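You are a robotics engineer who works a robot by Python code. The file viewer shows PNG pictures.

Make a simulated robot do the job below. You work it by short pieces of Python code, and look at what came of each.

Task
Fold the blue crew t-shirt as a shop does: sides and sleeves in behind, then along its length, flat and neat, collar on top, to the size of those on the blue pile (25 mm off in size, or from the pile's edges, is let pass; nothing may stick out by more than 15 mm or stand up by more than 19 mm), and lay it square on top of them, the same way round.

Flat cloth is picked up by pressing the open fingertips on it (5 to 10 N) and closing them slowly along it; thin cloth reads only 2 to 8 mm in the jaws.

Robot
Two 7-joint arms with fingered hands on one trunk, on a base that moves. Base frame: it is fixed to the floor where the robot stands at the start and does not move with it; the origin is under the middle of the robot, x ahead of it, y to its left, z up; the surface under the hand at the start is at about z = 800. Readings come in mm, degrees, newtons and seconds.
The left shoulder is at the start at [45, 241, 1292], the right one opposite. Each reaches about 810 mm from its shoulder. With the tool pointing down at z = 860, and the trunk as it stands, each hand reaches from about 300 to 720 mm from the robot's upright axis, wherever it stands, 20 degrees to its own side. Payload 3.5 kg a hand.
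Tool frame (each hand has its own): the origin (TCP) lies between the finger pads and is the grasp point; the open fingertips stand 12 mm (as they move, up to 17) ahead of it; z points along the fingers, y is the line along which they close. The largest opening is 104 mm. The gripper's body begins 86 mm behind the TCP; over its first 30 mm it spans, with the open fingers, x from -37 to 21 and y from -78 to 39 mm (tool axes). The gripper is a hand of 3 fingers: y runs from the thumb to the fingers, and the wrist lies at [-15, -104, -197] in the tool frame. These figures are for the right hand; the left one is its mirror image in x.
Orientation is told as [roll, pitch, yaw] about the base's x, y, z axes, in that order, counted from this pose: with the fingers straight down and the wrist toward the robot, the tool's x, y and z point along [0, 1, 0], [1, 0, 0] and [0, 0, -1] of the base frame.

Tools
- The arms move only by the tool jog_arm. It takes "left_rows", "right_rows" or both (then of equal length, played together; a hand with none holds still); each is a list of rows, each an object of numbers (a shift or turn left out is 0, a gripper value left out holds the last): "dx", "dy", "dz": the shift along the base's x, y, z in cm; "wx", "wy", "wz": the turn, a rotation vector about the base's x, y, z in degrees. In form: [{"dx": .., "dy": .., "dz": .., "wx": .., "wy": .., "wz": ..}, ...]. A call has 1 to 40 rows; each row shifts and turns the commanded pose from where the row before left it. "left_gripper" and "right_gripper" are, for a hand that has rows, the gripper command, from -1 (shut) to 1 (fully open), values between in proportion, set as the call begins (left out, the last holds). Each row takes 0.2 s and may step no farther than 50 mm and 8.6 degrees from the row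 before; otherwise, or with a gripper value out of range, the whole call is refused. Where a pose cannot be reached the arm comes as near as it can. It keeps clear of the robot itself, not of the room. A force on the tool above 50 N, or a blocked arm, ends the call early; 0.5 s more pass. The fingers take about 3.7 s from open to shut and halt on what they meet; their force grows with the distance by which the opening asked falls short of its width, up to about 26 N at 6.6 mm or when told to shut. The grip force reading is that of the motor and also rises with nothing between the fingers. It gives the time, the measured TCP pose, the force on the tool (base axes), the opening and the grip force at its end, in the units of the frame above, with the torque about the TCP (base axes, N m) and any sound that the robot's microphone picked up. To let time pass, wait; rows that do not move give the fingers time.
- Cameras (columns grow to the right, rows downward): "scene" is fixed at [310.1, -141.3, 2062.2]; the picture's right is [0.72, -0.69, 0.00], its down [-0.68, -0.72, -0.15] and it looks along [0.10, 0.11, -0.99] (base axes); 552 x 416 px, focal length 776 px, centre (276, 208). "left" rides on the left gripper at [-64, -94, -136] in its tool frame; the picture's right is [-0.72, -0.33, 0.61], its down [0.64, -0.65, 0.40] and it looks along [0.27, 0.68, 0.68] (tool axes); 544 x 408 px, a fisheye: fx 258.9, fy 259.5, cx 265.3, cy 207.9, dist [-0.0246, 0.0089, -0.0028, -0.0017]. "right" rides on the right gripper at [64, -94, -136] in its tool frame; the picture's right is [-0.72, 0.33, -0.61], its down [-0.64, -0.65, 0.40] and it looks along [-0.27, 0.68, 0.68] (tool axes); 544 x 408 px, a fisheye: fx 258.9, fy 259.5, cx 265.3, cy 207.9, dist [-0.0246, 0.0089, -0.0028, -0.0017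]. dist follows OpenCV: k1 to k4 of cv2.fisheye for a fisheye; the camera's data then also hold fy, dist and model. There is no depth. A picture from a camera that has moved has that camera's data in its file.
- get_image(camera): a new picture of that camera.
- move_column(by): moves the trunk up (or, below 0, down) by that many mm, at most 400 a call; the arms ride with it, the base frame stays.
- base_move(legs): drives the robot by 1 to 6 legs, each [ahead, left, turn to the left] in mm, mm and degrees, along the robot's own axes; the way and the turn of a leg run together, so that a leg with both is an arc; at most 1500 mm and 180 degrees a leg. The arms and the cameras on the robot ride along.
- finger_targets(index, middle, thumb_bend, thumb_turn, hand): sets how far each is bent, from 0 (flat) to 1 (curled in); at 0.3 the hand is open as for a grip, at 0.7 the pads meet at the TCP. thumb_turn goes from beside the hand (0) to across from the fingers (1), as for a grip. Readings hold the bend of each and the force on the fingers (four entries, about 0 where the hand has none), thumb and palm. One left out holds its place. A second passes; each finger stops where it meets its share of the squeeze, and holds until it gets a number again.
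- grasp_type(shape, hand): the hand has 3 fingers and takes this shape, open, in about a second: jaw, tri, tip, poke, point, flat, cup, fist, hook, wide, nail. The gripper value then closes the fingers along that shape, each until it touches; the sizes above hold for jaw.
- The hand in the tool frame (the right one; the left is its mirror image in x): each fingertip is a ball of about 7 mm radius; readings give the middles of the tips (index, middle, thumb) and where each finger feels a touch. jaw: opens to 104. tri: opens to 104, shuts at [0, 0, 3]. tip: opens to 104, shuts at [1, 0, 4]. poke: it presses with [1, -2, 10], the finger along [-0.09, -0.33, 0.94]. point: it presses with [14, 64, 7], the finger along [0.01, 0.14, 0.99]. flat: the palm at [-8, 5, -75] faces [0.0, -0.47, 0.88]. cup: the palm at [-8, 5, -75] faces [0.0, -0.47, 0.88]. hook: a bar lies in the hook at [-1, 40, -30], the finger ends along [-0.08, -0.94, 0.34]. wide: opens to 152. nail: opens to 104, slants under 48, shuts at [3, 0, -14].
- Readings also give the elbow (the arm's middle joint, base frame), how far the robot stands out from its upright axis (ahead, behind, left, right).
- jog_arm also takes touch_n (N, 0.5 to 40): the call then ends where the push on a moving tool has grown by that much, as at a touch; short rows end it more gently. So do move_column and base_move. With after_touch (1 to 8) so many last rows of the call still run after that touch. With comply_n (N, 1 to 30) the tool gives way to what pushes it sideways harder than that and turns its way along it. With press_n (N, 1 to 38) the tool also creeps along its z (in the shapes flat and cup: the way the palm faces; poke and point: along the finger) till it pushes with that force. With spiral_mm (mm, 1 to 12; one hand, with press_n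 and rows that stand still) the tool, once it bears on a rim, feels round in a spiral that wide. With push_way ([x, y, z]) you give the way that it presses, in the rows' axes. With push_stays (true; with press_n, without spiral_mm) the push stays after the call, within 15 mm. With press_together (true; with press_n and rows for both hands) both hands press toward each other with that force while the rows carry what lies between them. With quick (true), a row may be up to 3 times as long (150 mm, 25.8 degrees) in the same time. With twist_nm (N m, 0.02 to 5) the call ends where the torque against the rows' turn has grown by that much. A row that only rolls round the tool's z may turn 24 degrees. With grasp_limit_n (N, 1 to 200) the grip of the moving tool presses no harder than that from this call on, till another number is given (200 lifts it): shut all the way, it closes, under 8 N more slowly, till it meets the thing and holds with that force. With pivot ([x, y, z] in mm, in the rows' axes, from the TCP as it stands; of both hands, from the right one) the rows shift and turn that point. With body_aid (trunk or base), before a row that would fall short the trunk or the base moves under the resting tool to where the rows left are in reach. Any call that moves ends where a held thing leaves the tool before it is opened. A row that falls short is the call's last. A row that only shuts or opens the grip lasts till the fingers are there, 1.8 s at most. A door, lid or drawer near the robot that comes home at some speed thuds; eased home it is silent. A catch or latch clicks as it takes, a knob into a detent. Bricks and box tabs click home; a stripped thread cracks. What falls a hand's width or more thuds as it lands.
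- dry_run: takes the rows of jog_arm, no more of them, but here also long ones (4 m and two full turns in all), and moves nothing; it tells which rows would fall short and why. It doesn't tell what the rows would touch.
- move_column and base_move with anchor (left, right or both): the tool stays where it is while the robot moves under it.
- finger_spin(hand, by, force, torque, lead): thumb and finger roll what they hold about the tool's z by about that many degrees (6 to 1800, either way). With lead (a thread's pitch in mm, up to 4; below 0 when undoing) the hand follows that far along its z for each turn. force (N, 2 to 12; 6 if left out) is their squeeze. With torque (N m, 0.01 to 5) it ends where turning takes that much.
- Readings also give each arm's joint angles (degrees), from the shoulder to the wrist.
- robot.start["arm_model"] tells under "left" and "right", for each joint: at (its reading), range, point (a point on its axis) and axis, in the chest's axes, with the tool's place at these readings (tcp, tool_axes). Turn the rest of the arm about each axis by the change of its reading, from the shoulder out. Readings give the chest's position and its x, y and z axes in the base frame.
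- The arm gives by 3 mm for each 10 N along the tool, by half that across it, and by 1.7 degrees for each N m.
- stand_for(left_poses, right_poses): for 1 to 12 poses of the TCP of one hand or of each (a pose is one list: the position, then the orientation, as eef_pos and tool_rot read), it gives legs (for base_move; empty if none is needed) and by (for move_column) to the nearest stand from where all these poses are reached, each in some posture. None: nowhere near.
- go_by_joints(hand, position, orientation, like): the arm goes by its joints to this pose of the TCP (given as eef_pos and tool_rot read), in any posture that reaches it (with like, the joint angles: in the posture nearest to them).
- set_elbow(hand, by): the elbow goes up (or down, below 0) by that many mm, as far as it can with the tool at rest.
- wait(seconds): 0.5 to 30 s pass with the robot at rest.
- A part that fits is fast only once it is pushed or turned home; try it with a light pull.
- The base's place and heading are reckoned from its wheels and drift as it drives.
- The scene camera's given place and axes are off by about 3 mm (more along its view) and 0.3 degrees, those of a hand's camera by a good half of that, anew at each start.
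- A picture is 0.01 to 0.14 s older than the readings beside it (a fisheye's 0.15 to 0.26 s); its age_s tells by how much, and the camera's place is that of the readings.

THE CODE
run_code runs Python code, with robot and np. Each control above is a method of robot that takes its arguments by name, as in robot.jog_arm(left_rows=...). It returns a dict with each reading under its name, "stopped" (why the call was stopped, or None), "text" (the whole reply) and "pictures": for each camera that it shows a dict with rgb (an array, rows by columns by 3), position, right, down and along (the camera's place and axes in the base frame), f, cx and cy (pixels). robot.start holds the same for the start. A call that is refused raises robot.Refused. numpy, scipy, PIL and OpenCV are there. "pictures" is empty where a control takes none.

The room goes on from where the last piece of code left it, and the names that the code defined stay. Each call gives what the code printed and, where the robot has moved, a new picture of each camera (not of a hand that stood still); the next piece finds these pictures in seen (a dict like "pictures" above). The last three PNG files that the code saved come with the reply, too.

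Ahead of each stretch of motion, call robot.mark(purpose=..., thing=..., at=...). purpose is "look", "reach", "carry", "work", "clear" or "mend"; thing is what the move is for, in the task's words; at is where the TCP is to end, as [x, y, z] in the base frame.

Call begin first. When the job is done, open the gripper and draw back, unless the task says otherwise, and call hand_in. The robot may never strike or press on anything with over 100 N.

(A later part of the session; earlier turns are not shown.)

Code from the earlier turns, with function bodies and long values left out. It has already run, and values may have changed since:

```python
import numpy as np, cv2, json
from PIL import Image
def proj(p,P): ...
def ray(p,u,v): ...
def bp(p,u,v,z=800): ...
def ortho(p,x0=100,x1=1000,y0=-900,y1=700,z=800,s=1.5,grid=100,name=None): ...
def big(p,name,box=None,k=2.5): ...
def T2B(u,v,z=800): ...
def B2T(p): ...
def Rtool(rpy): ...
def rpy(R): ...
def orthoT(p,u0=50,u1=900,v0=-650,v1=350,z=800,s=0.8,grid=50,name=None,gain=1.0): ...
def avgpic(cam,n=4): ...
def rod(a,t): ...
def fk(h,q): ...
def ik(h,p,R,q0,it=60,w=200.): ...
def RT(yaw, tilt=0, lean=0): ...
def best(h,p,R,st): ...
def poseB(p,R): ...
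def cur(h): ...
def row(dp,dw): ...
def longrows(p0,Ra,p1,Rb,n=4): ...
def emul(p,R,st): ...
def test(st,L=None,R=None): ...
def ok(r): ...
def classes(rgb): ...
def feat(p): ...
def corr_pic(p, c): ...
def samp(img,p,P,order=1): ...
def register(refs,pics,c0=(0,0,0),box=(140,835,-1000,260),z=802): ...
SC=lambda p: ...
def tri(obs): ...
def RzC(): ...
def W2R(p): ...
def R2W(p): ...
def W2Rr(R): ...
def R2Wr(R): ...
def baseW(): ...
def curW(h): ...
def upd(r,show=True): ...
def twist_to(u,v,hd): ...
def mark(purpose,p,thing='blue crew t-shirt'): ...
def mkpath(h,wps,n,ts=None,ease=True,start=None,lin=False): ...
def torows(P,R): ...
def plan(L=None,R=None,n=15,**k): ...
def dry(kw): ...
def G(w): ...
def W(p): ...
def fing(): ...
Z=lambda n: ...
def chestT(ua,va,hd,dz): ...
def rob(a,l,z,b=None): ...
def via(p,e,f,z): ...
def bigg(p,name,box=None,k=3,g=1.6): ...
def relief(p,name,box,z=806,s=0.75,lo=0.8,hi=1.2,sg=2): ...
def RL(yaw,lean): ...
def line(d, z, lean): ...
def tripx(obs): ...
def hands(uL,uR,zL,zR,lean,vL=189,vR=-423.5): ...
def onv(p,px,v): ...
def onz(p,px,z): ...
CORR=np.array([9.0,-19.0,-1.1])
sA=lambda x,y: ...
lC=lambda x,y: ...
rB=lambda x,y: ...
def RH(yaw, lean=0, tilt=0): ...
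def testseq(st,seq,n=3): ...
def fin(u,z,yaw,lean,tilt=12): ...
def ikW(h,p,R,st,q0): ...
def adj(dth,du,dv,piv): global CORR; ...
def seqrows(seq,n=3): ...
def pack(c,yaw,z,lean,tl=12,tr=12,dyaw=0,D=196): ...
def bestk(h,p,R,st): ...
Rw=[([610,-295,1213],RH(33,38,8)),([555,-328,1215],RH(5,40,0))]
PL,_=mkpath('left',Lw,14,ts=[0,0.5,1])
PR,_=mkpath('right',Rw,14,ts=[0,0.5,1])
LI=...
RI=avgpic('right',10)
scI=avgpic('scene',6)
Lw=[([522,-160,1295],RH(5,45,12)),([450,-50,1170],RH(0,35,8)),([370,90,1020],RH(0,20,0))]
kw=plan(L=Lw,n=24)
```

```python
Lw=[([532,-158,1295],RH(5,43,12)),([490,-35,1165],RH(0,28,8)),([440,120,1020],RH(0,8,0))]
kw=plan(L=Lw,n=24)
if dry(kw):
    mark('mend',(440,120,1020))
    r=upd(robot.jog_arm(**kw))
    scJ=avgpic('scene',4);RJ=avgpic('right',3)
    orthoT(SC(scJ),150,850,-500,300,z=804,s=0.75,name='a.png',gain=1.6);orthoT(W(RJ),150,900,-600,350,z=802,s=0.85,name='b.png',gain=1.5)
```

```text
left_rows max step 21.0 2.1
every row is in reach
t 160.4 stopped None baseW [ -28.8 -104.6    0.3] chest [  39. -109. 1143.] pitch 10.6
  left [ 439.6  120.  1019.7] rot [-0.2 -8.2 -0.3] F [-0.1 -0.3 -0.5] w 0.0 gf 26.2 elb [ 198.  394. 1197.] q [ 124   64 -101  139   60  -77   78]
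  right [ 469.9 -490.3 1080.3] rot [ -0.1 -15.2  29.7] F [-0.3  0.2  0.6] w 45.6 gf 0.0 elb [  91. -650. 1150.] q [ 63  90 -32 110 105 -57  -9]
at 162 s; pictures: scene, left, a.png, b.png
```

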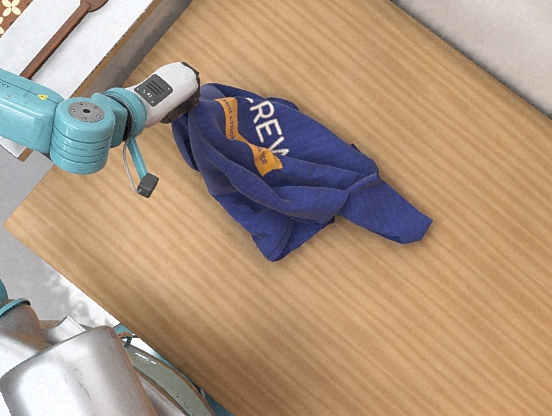

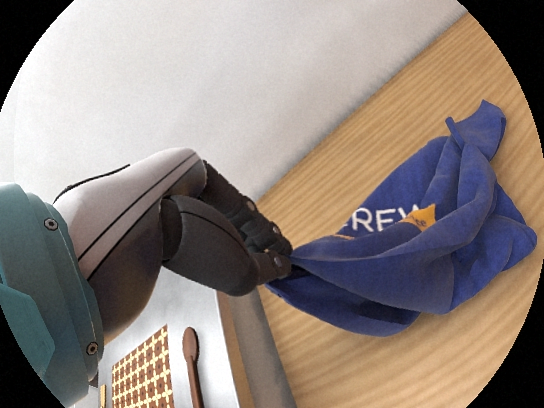

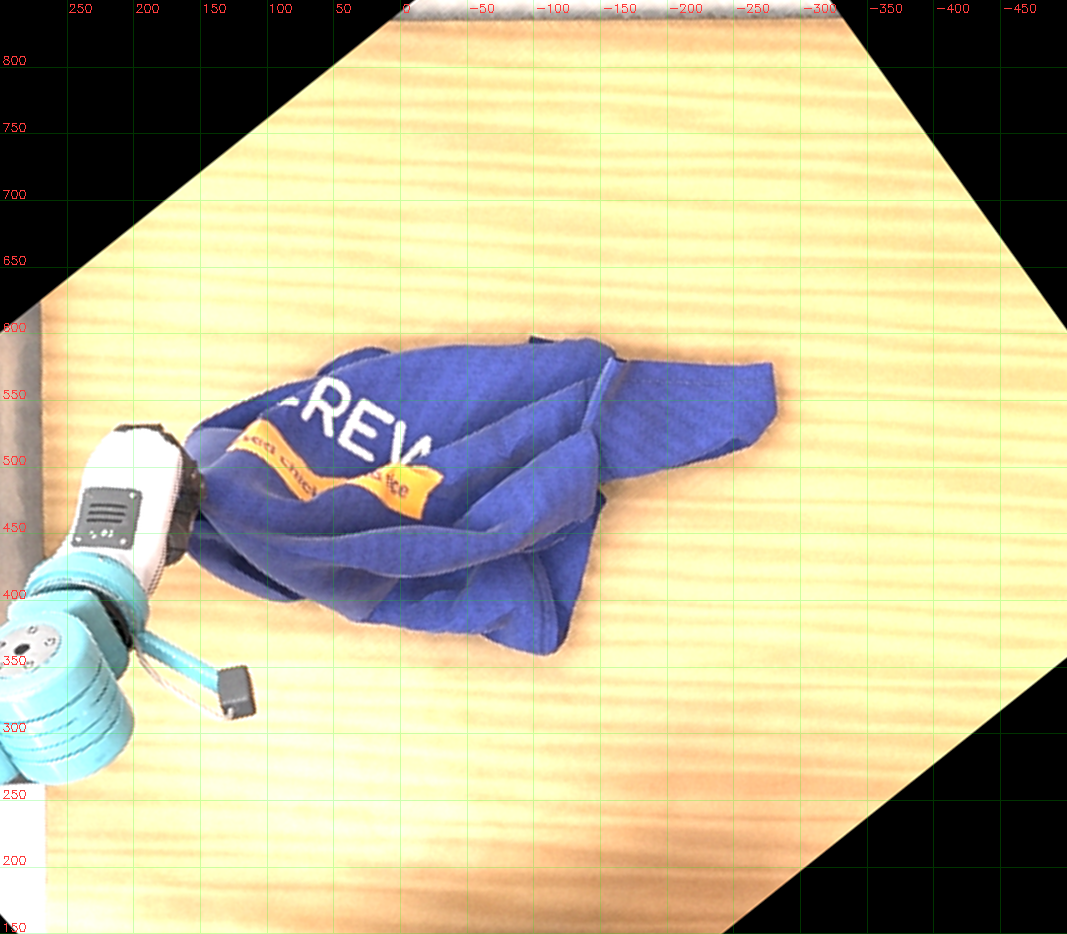

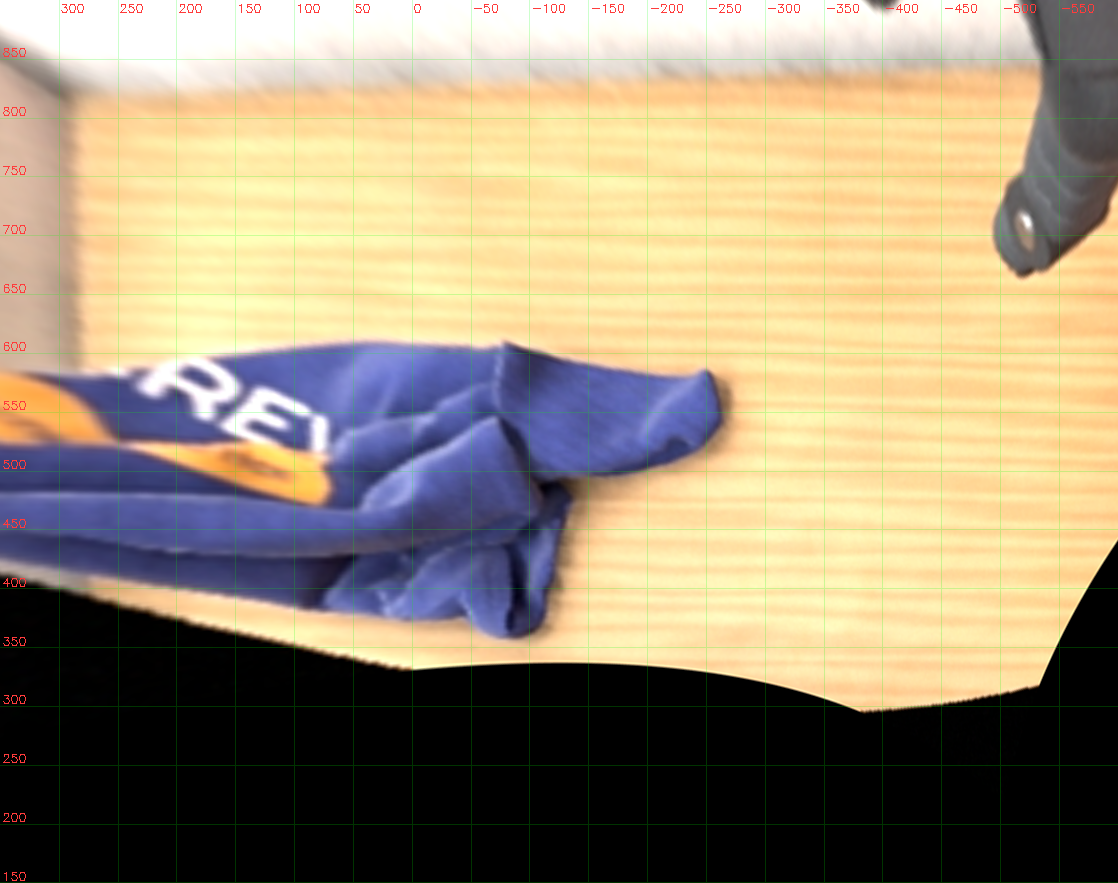

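```python
import time
print(CORR)
print(baseW(), curW('left'), curW('right'))
```

```text
[10.79318794 -9.62277072  0.11      ]
[ -28.81931983 -104.60555382    0.31      ] (array([ 439.56259566,  120.01577475, 1019.7       ]), array([[ 0.00555926,  0.98976355,  0.14260857],
       [ 0.99997858, -0.00500969, -0.00421251],
       [-0.00345496,  0.14262893, -0.9897702 ]])) (array([ 469.919805  , -490.25800794, 1080.3       ]), array([[-0.49521206,  0.83816028,  0.22858776],
       [ 0.8687705 ,  0.47827208,  0.12842755],
       [-0.00168427,  0.26218918, -0.96501502]]))
at 162 s; pictures: none, as the robot has not moved
```

```python
ps=avgpic('scene',4); pr=avgpic('right',4); pl=avgpic('left',4)
adj(-1.3,0,-18,(560,-270))
print(CORR, baseW(), curW('left')[0], curW('right')[0])
orthoT(SC(ps),100,900,-650,350,800,1.0,name='s.png',gain=1.3)
orthoT(W(pr),100,900,-650,350,800,1.0,name='r.png',gain=1.3)
Image.fromarray(np.hstack([pl['rgb'],pr['rgb']])).save('h.png')
```

```text
[ 17.48839473 -14.36549392  -1.19      ] [ -24.91540425 -109.28938449   -0.99      ] [ 448.4420131   104.64779189 1019.7       ] [ 464.9459239  -506.15763615 1080.3       ]
at 162 s; pictures: s.png, r.png, h.png
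```

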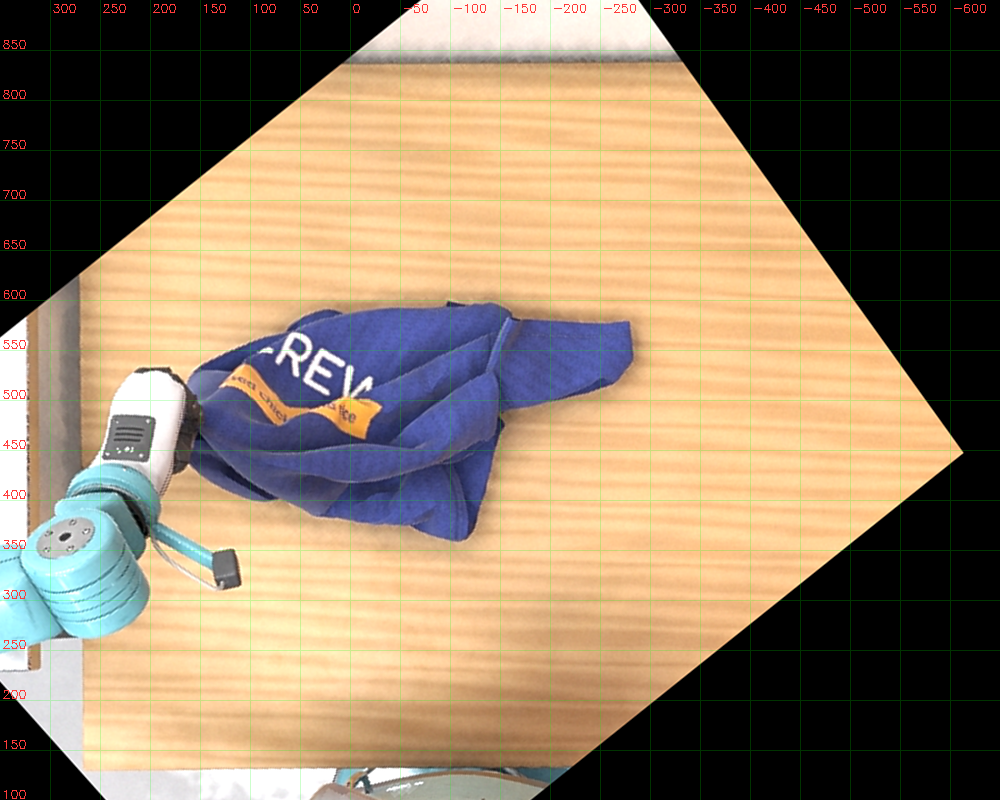

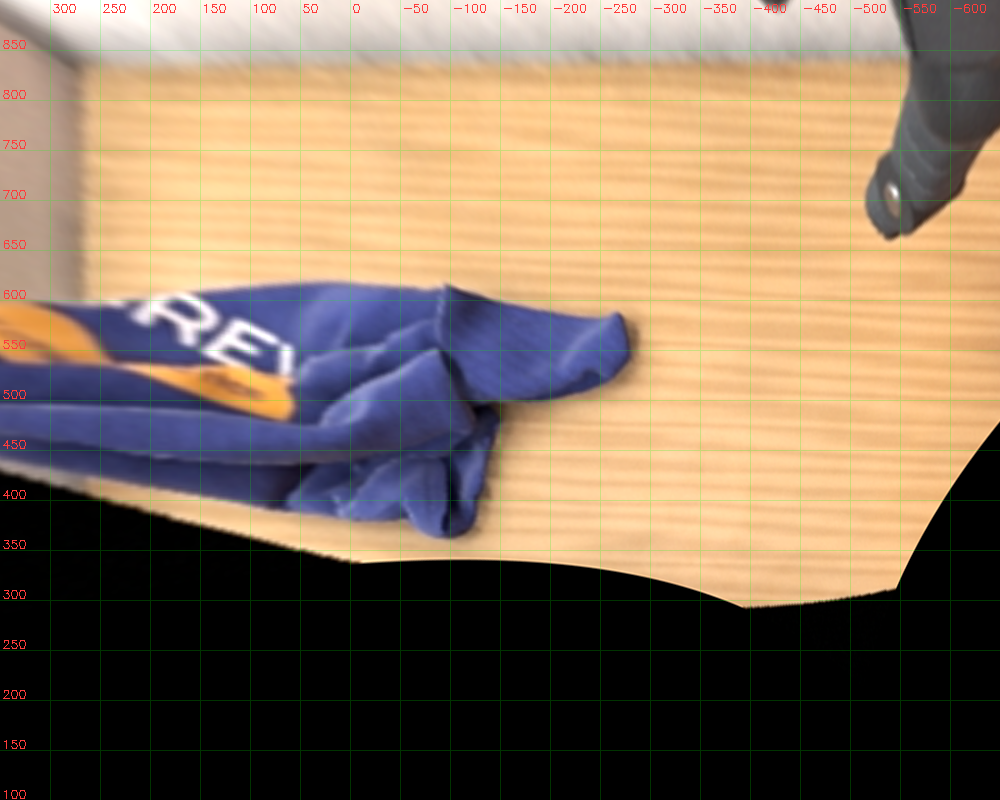

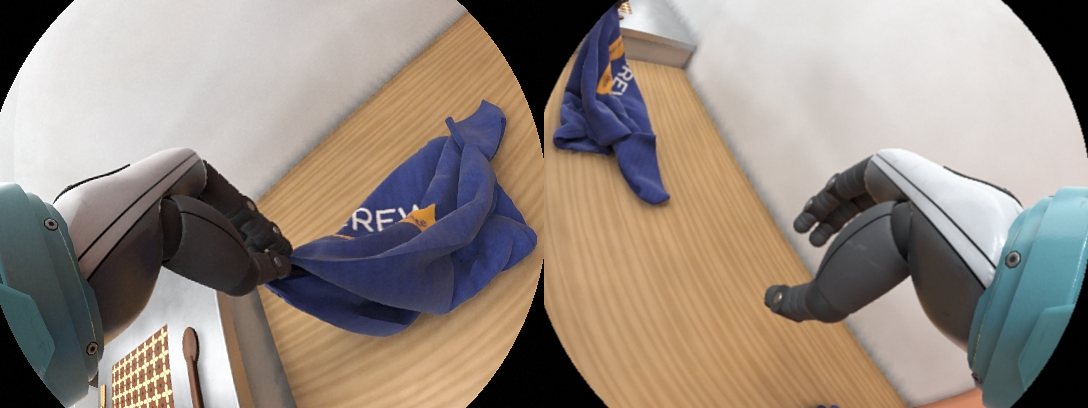

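```python
orthoT(SC(ps),440,640,-330,-100,800,0.25,grid=20,name='s.png',gain=1.6)
for yaw,lean in [(-45,5),(-35,5),(-55,5)]:
    kw=plan(R=[((520,-330,980),RH(-15,10)),((549,-252,870),RH(yaw,lean))],n=14)
    dry(kw)
```

```text
right_rows max step 29.8 6.3
every row is in reach
right_rows max step 29.8 5.9
every row is in reach
right_rows max step 29.8 8.3
every row is in reach
at 162 s; pictures: scene, s.png
```

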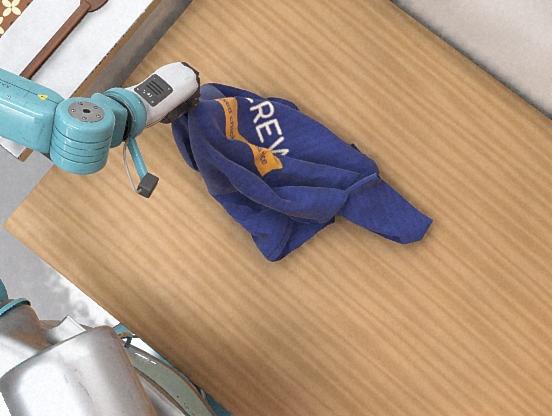

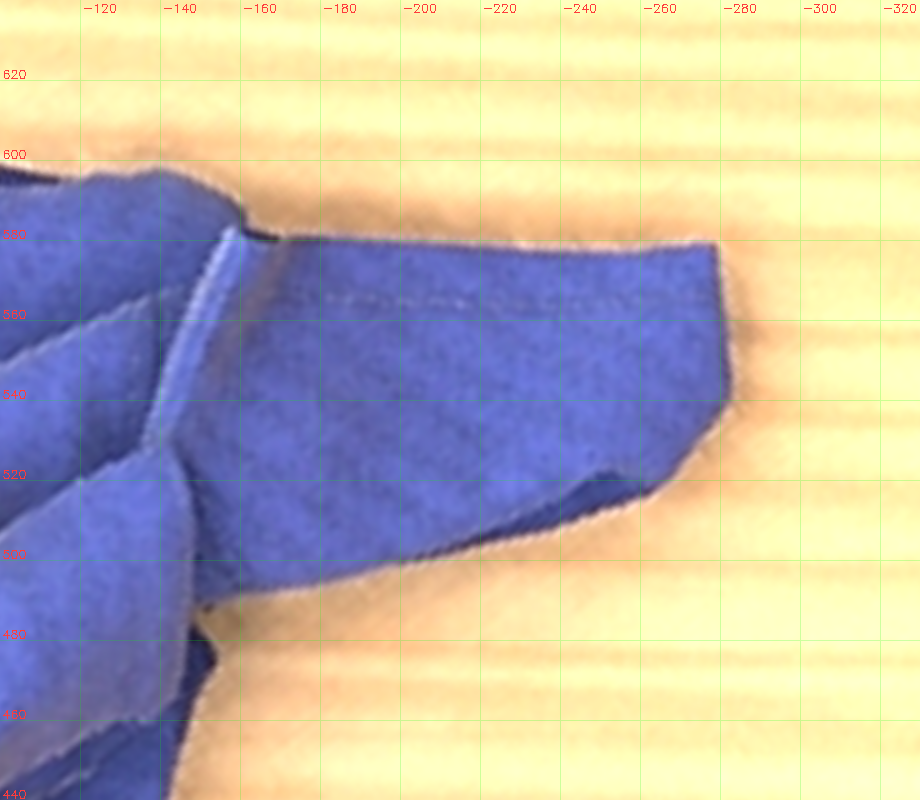

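```python
kw=plan(R=[((525,-340,985),RH(-25,10)),((559,-250,862),RH(-68,3))],n=17)
if dry(kw):
    mark('reach',(559,-250,815))
    r=upd(robot.jog_arm(**kw,right_gripper=G(38)))
    pr=avgpic('right',3)
    orthoT(W(pr),440,640,-330,-100,802,0.25,grid=20,name='r.png',gain=1.5)
```

```text
right_rows max step 24.5 6.5
every row is in reach
t 166.6 stopped None baseW [ -24.9 -109.3   -1. ] chest [  44. -115. 1142.] pitch 10.6
  left [ 448.5  104.6 1020. ] rot [-0.1 -8.2 -1.6] F [0.3 0.2 0. ] w 0.0 gf 25.7 elb [ 214.  384. 1197.] q [ 125   64 -101  139   61  -77   78]
  right [ 559.4 -250.1  861.7] rot [  0.   -2.9 -67.8] F [-0.1 -0.2  0.8] w 36.0 gf 0.0 elb [ 355. -387. 1079.] q [  89   11  -89   75   48 -112  127]
at 167 s; pictures: scene, right, r.png
```

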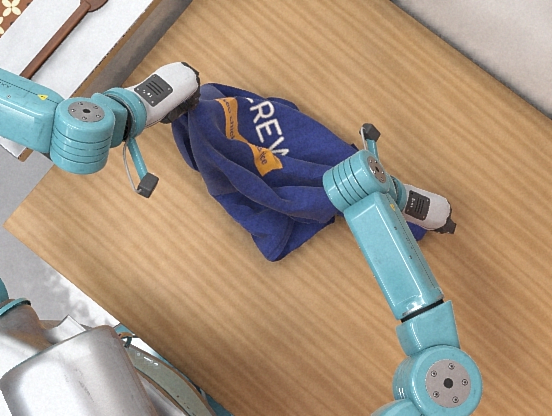

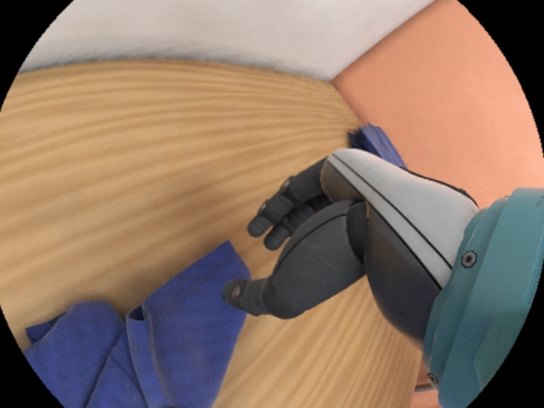

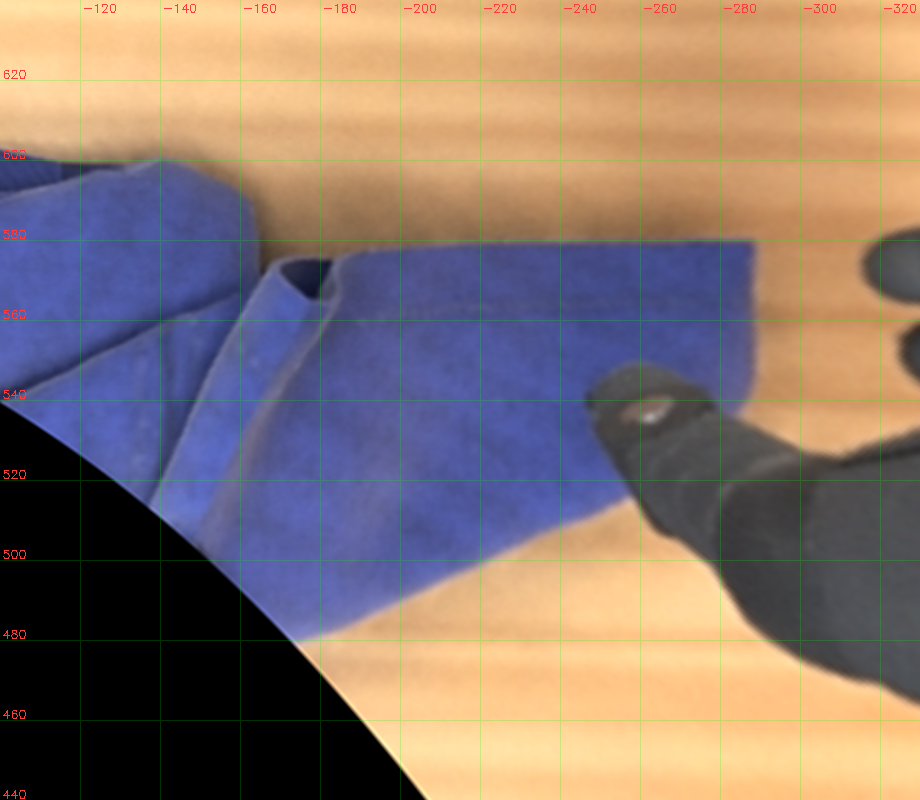

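```python
kw=plan(R=[((562,-252,823),None)],n=4)
robot.jog_arm(**kw)
r=upd(robot.jog_arm(right_rows=Z(7),press_n=7))
Image.fromarray(r['pictures']['right']['rgb']).save('a.png') if 'right' in r['pictures'] else None
r=upd(robot.jog_arm(right_rows=Z(10),press_n=7,right_gripper=-1))
fing()
```

```text
right_rows max step 12.4 0.0
t 170.1 stopped None baseW [ -24.9 -109.3   -1. ] chest [  43. -115. 1143.] pitch 10.6
  left [ 448.1  104.7 1019.9] rot [-0.1 -8.2 -1.6] F [ 0.5  0.1 -0.5] w 0.0 gf 25.6 elb [ 214.  384. 1197.] q [ 124   64 -101  139   60  -77   78]
  right [ 562.6 -252.1  815.8] rot [  0.2  -2.7 -67.8] F [0.1 0.2 6.1] w 38.4 gf 0.1 elb [ 352. -381. 1064.] q [  87    9  -94   71   48 -105  129]
t 174.3 stopped None baseW [ -24.9 -109.3   -1. ] chest [  43. -115. 1143.] pitch 10.6
  left [ 448.2  104.8 1020. ] rot [-0.2 -8.2 -1.6] F [ 0.3  0.4 -0.1] w 0.0 gf 26.0 elb [ 214.  384. 1197.] q [ 124   64 -101  139   60  -77   78]
  right [ 562.8 -251.7  815.2] rot [  0.2  -2.8 -67.8] F [1.1 1.1 6.4] w 0.0 gf 26.3 elb [ 352. -380. 1064.] q [  87    9  -94   70   48 -105  129]
  left tips [[-7.2, 4.7, 3.8], [10.8, 1.9, 1.6], [0.4, -8.2, 1.5]] ff [0.0, 0.0, 0.0, 0.0, 0.1, 0.1] {'left_touch': [None, None, [-4.1, -42.6, 12.0]]}
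  right tips [[5.8, 0.6, 3.5], [-10.2, 1.9, 2.6], [-0.6, -12.0, 3.1]] ff [0.0, 0.0, 0.1, 0.0, 0.0, 0.0] {}
at 175 s; pictures: scene, right
```

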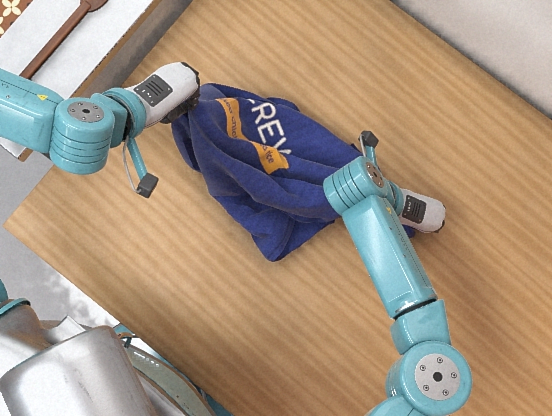

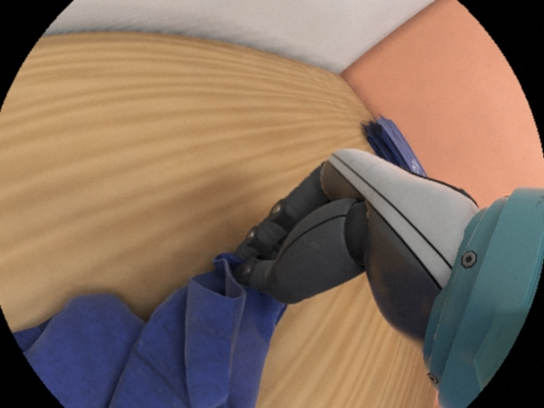

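```python
for u,z,lean in [(430,1290,15),(430,1290,30),(470,1290,25),(470,1290,40),(520,1290,35)]:
    print(u,z,lean)
    kw=plan(L=[((448,108,1100),RH(-2,12)),((u,110,z),RH(-5,lean))],R=[((545,-275,930),RH(-55,6)),((u,-370,z),RH(0,lean))],n=20,ts=[0,0.3,1])
    dry(kw)
```

```text
430 1290 15
left_rows max step 15.2 0.7
right_rows max step 35.3 4.4
every row is in reach
430 1290 30
left_rows max step 15.2 1.4
right_rows max step 35.3 4.7
every row is in reach
470 1290 25
left_rows max step 15.2 1.0
right_rows max step 33.9 4.5
every row is in reach
470 1290 40
left_rows max step 15.2 2.2
right_rows max step 33.9 5.0
every row is in reach
520 1290 35
left_rows max step 17.5 1.8
right_rows max step 33.2 4.8
every row is in reach
at 175 s; pictures: scene
```

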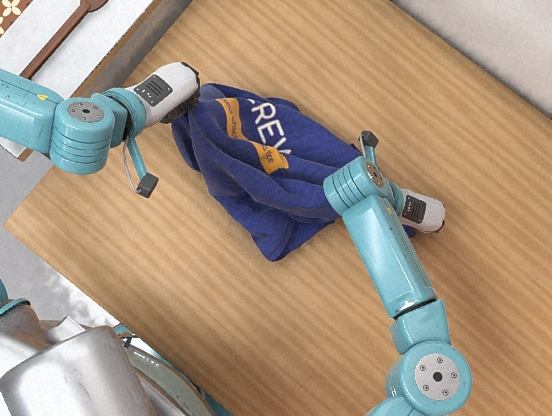

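```python
kw=plan(L=[((448,108,1100),RH(-2,12)),((430,110,1290),RH(-5,22))],R=[((545,-275,930),RH(-55,6)),((430,-360,1290),RH(-5,22))],n=22,ts=[0,0.3,1])
if dry(kw):
    mark('mend',(430,-360,1290))
    r=upd(robot.jog_arm(**kw))
```

```text
left_rows max step 13.7 0.7
right_rows max step 31.7 3.7
every row is in reach
t 180.2 stopped None baseW [ -24.9 -109.3   -1. ] chest [  43. -115. 1143.] pitch 10.6
  left [ 430.8  109.4 1289.7] rot [ -0.3 -21.8  -5. ] F [ 0.9 -0.8 -1.4] w 0.0 gf 25.8 elb [ 185.  363. 1284.] q [151  58 -83 116  88 -89  56]
  right [ 429.6 -360.4 1286.7] rot [  0.2 -21.8  -5.2] F [ 0.7  1.4 -0.6] w 0.0 gf 25.3 elb [ 179. -590. 1291.] q [151  56 -83 117  84 -95  63]
at 181 s; pictures: scene, right, left
```

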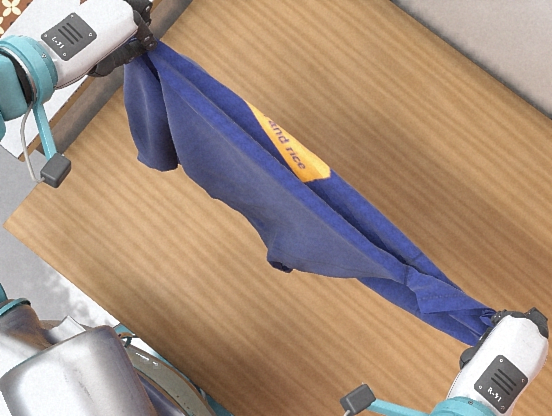

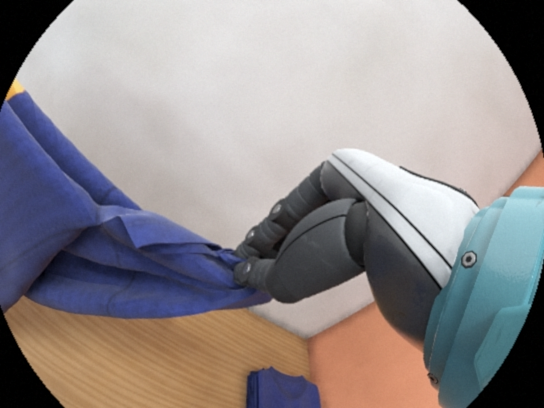

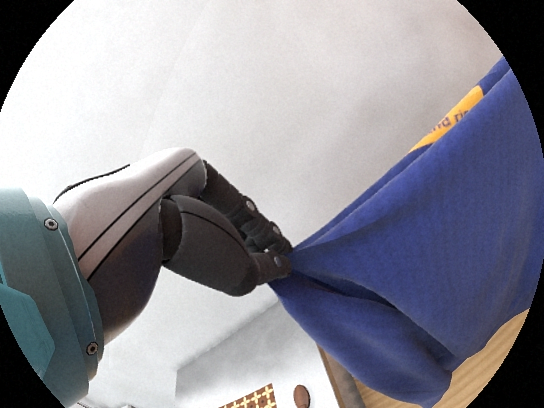

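```python
ps=avgpic('scene',6); pr=avgpic('right',3); pl=avgpic('left',3)
bigg(ps,'s.png',(100,20,520,360),3,1.6)
for z in (800,850,900,950): print(z,onz(SC(ps),(280,268),z))
```

```text
800 [ 361. -132.  800.]
850 [ 358. -134.  850.]
900 [ 355. -136.  900.]
950 [ 352. -138.  950.]
at 182 s; pictures: s.png
```

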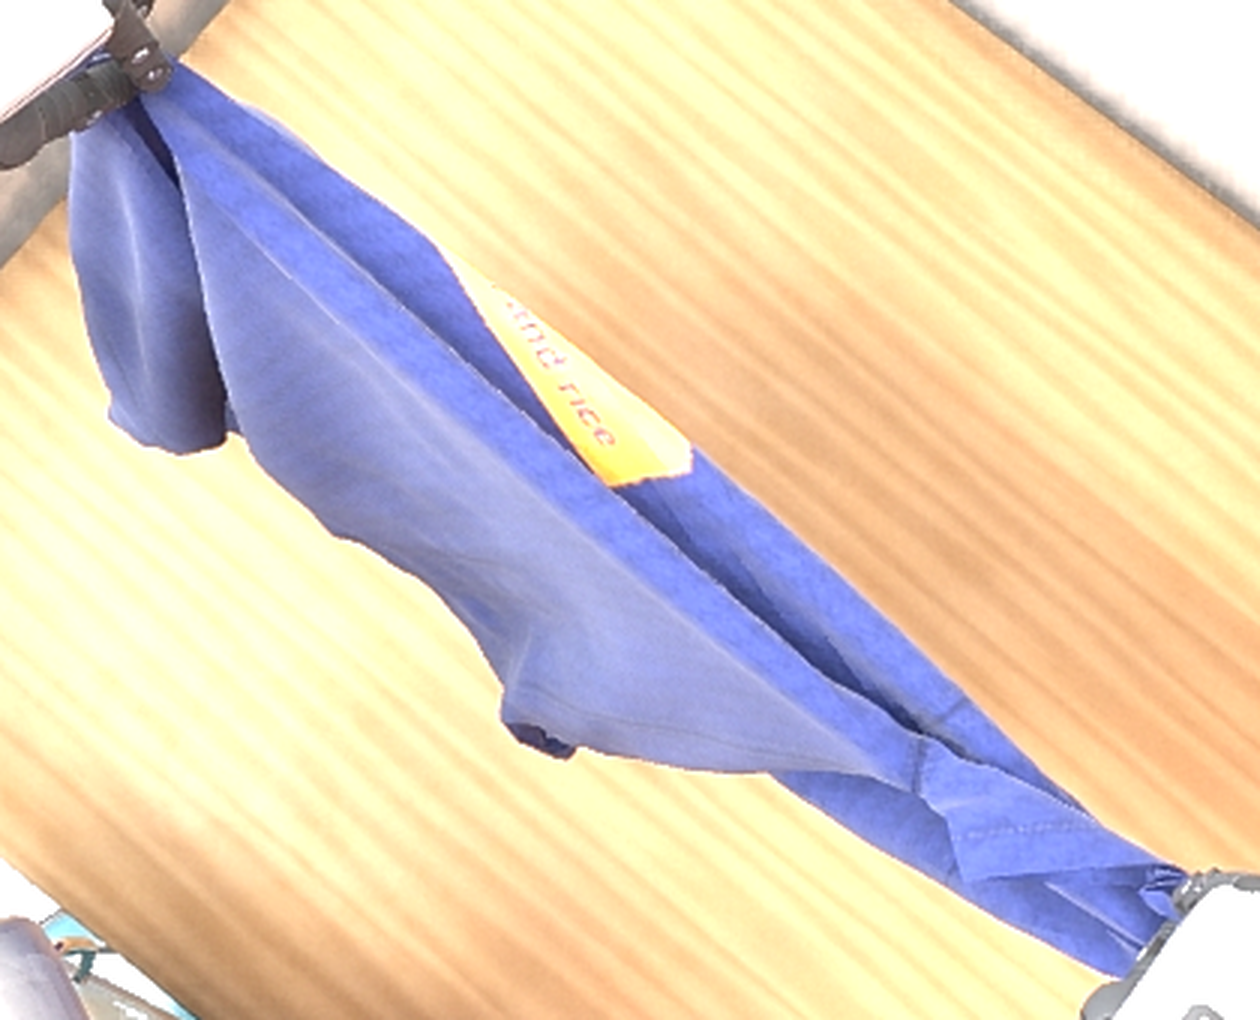

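```python
bigg(pr,'r.png',(0,120,300,400),4,1.5)
bigg(pl,'l.png',(250,30,544,408),3,1.3)
bigg(ps,'s.png',(240,220,340,300),10,1.5)
print(tripx([(SC(ps),(408,283)),(W(pr),(100,222))]))
```

```text
(array([ 404.7, -263.6, 1255.1]), [array([-0.1, -0. ]), array([0.1, 0. ])])
at 182 s; pictures: r.png, l.png, s.png
```

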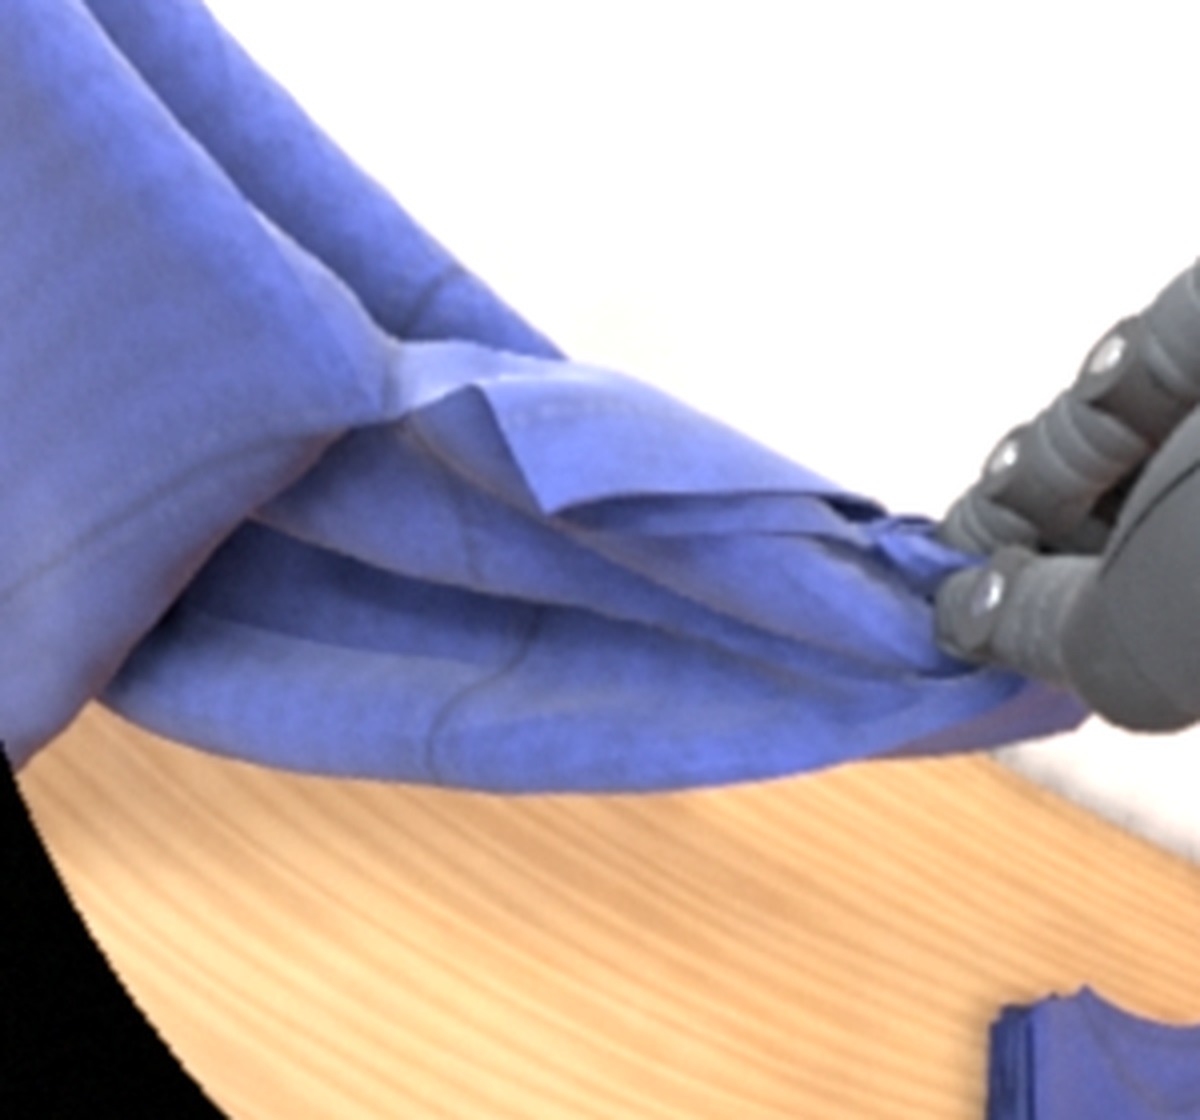

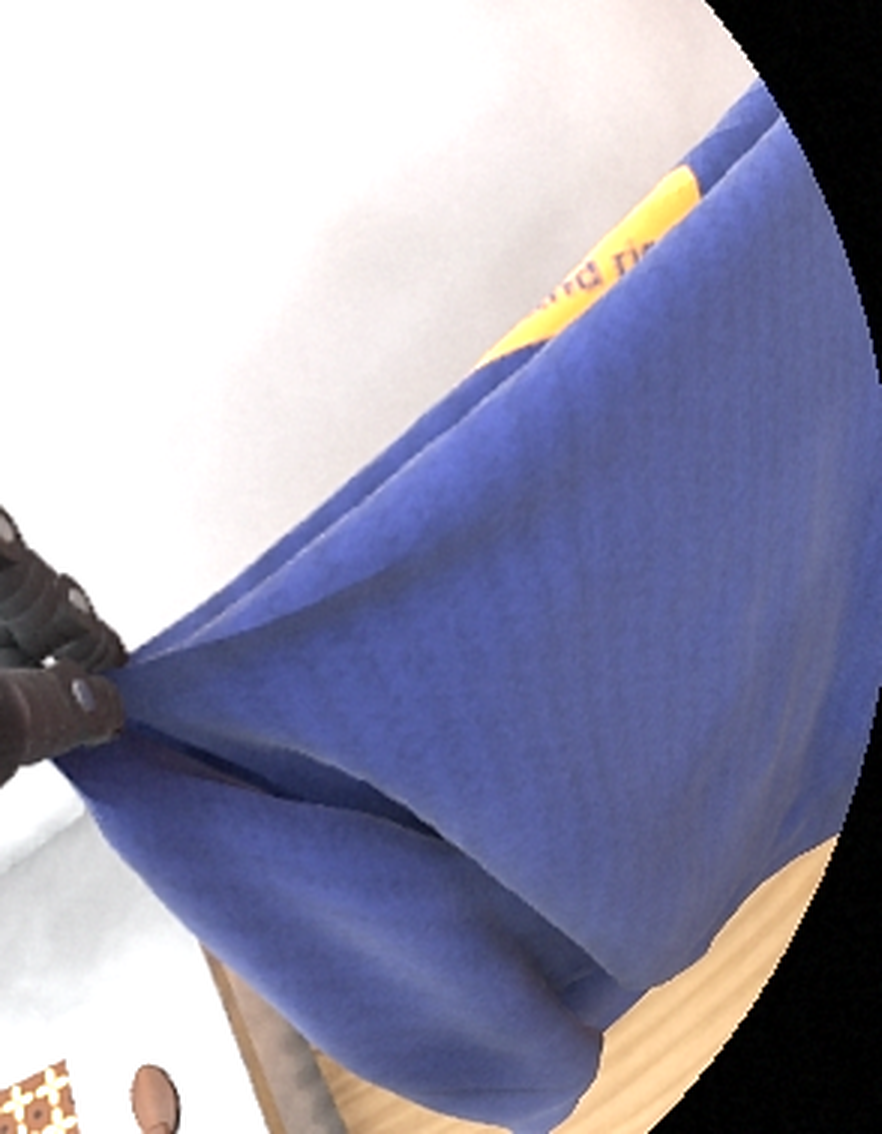

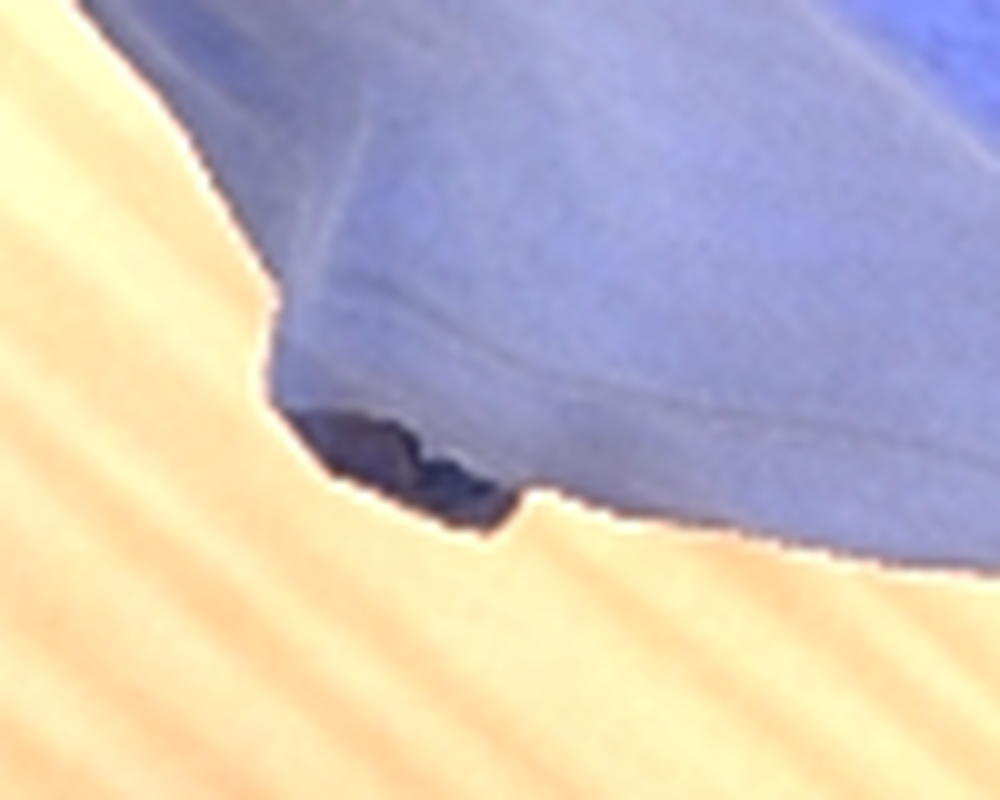

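```python
kw=plan(L=[((435,110,1225),RH(-5,22)),((650,105,1005),RH(-5,25)),((675,95,855),RH(-5,20))],
        R=[((435,-360,1225),RH(-5,22)),((640,-360,1005),RH(-5,25)),((650,-350,930),RH(-5,22))],n=28,ts=[0,0.13,0.72,1])
if dry(kw):
    mark('mend',(675,95,855))
    r=upd(robot.jog_arm(**kw))
    ps=avgpic('scene',4)
    orthoT(SC(ps),200,850,-500,280,800,0.7,name='s.png',gain=1.3)
```

```text
left_rows max step 23.1 0.7
right_rows max step 23.6 0.4
every row is in reach
t 187.7 stopped None baseW [ -24.9 -109.3   -1. ] chest [  44. -115. 1142.] pitch 10.6
  left [675.3  95.3 854.8] rot [  0.3 -20.4  -5.1] F [ 0.7 -0.1  0.5] w 0.0 gf 25.9 elb [ 313.  297. 1100.] q [  93   40 -105   86   23  -40   82]
  right [ 649.5 -350.4  929.7] rot [ -0.2 -22.2  -5.2] F [0.2 0.3 0.5] w 0.0 gf 26.4 elb [ 293. -549. 1142.] q [ 104   44 -106   98   28  -56   87]
at 190 s; pictures: scene, right, left, s.png
```

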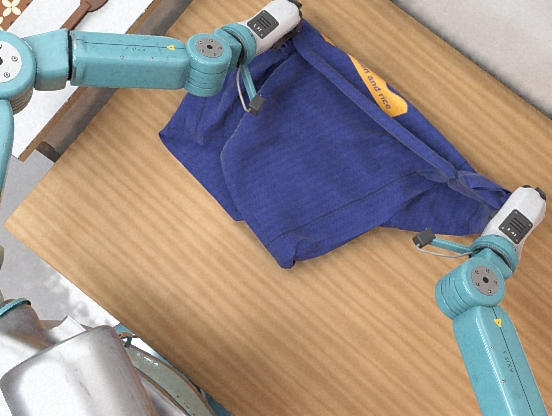

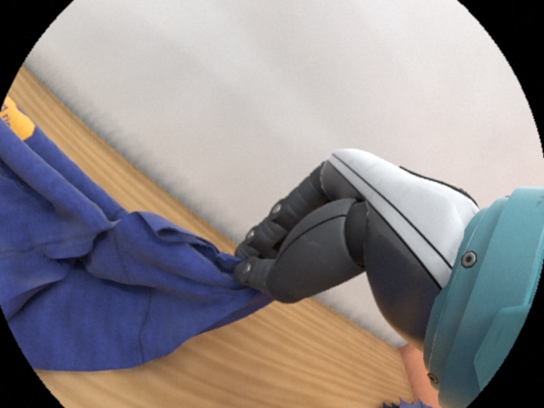

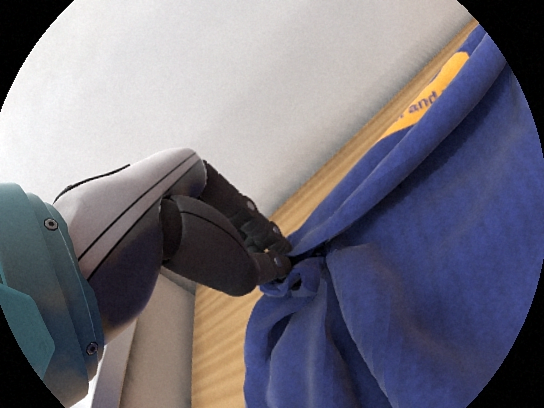

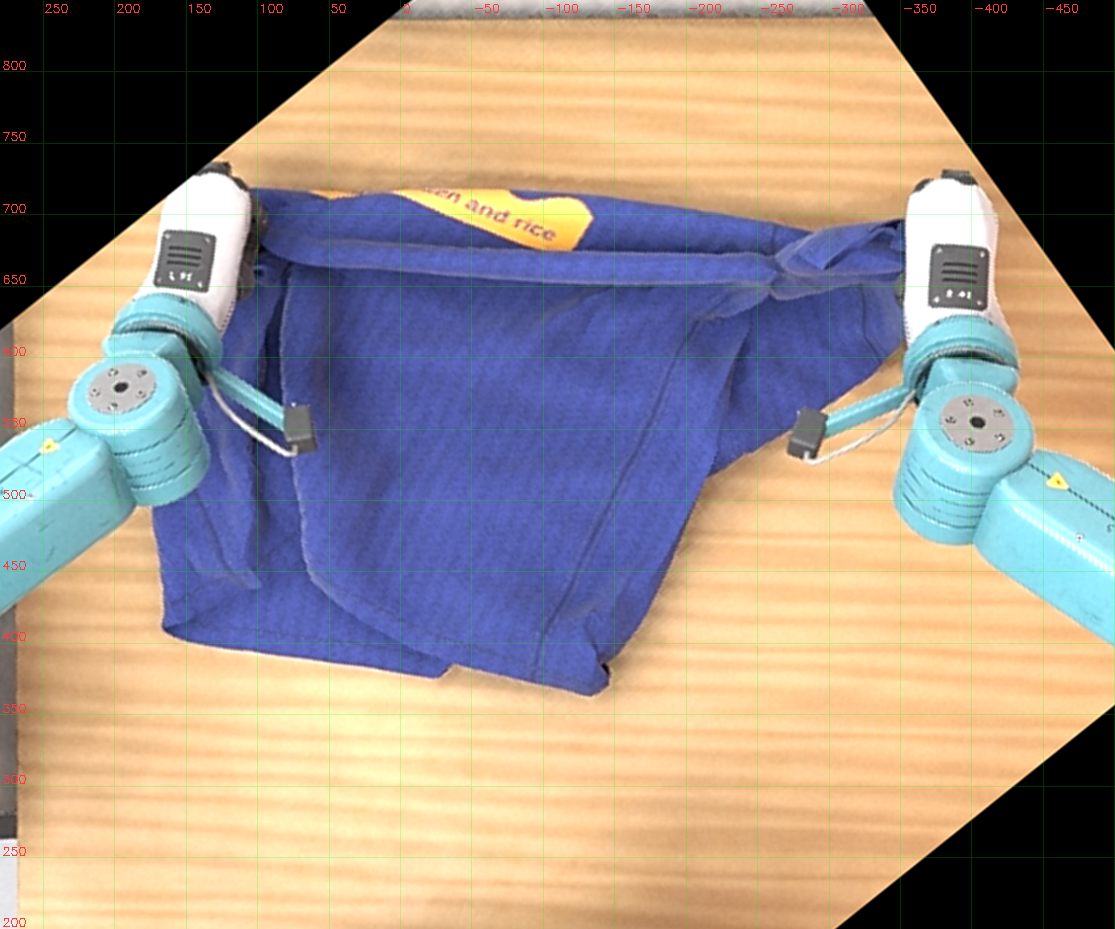

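```python
orthoT(SC(ps),340,500,-200,0,803,0.2,grid=20,name='s.png',gain=1.7)
for yaw,tilt,lean in [(30,0,0),(30,8,0),(20,5,0),(10,5,0),(40,8,0)]:
    print(yaw,tilt,lean)
    kw=plan(L=[((660,90,930),RH(-3,15)),((480,-50,950),RH(yaw*0.6,5,tilt)),((397,-112,815),RH(yaw,lean,tilt))],n=20)
    dry(kw)
```

```text
30 0 0
left_rows max step 32.6 2.7
every row is in reach
30 8 0
left_rows max step 32.6 2.7
every row is in reach
20 5 0
left_rows max step 32.6 2.1
every row is in reach
10 5 0
left_rows max step 32.6 2.0
every row is in reach
40 8 0
left_rows max step 32.6 3.3
every row is in reach
at 194 s; pictures: scene, s.png
```

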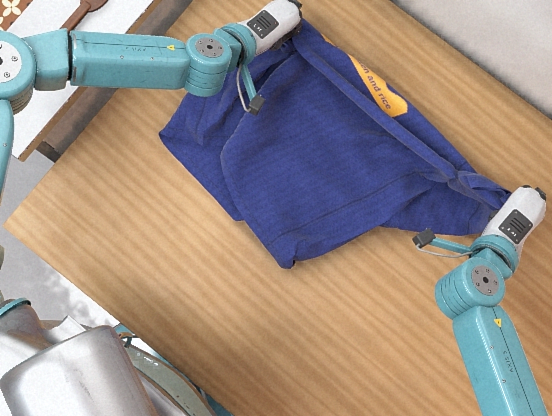

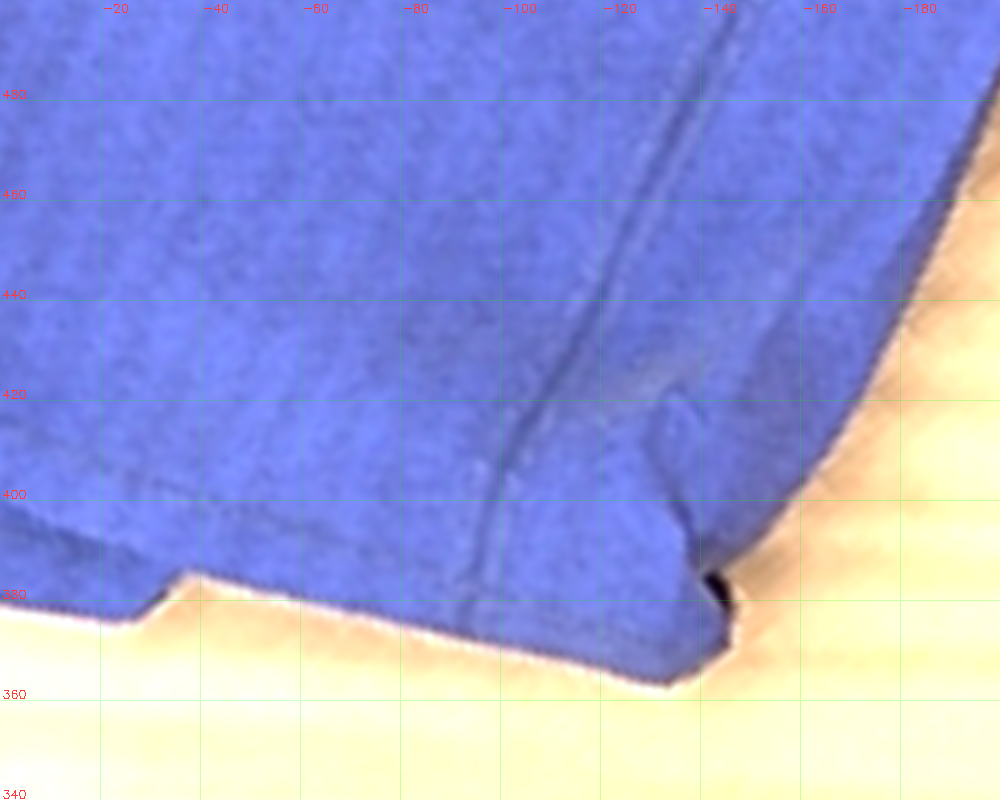

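```python
ps=avgpic('scene',16)
im=orthoT(SC(ps),340,700,-280,200,803,0.45,grid=0).astype(float)
g=im.sum(2)/3
m=im[...,2]>im[...,0]
lo,hi=np.percentile(g[m],[1,99.5])
Image.fromarray(np.clip((g-lo)/(hi-lo)*255,0,255).astype(np.uint8)).save('s.png')
```

```text
at 194 s; pictures: s.png
```

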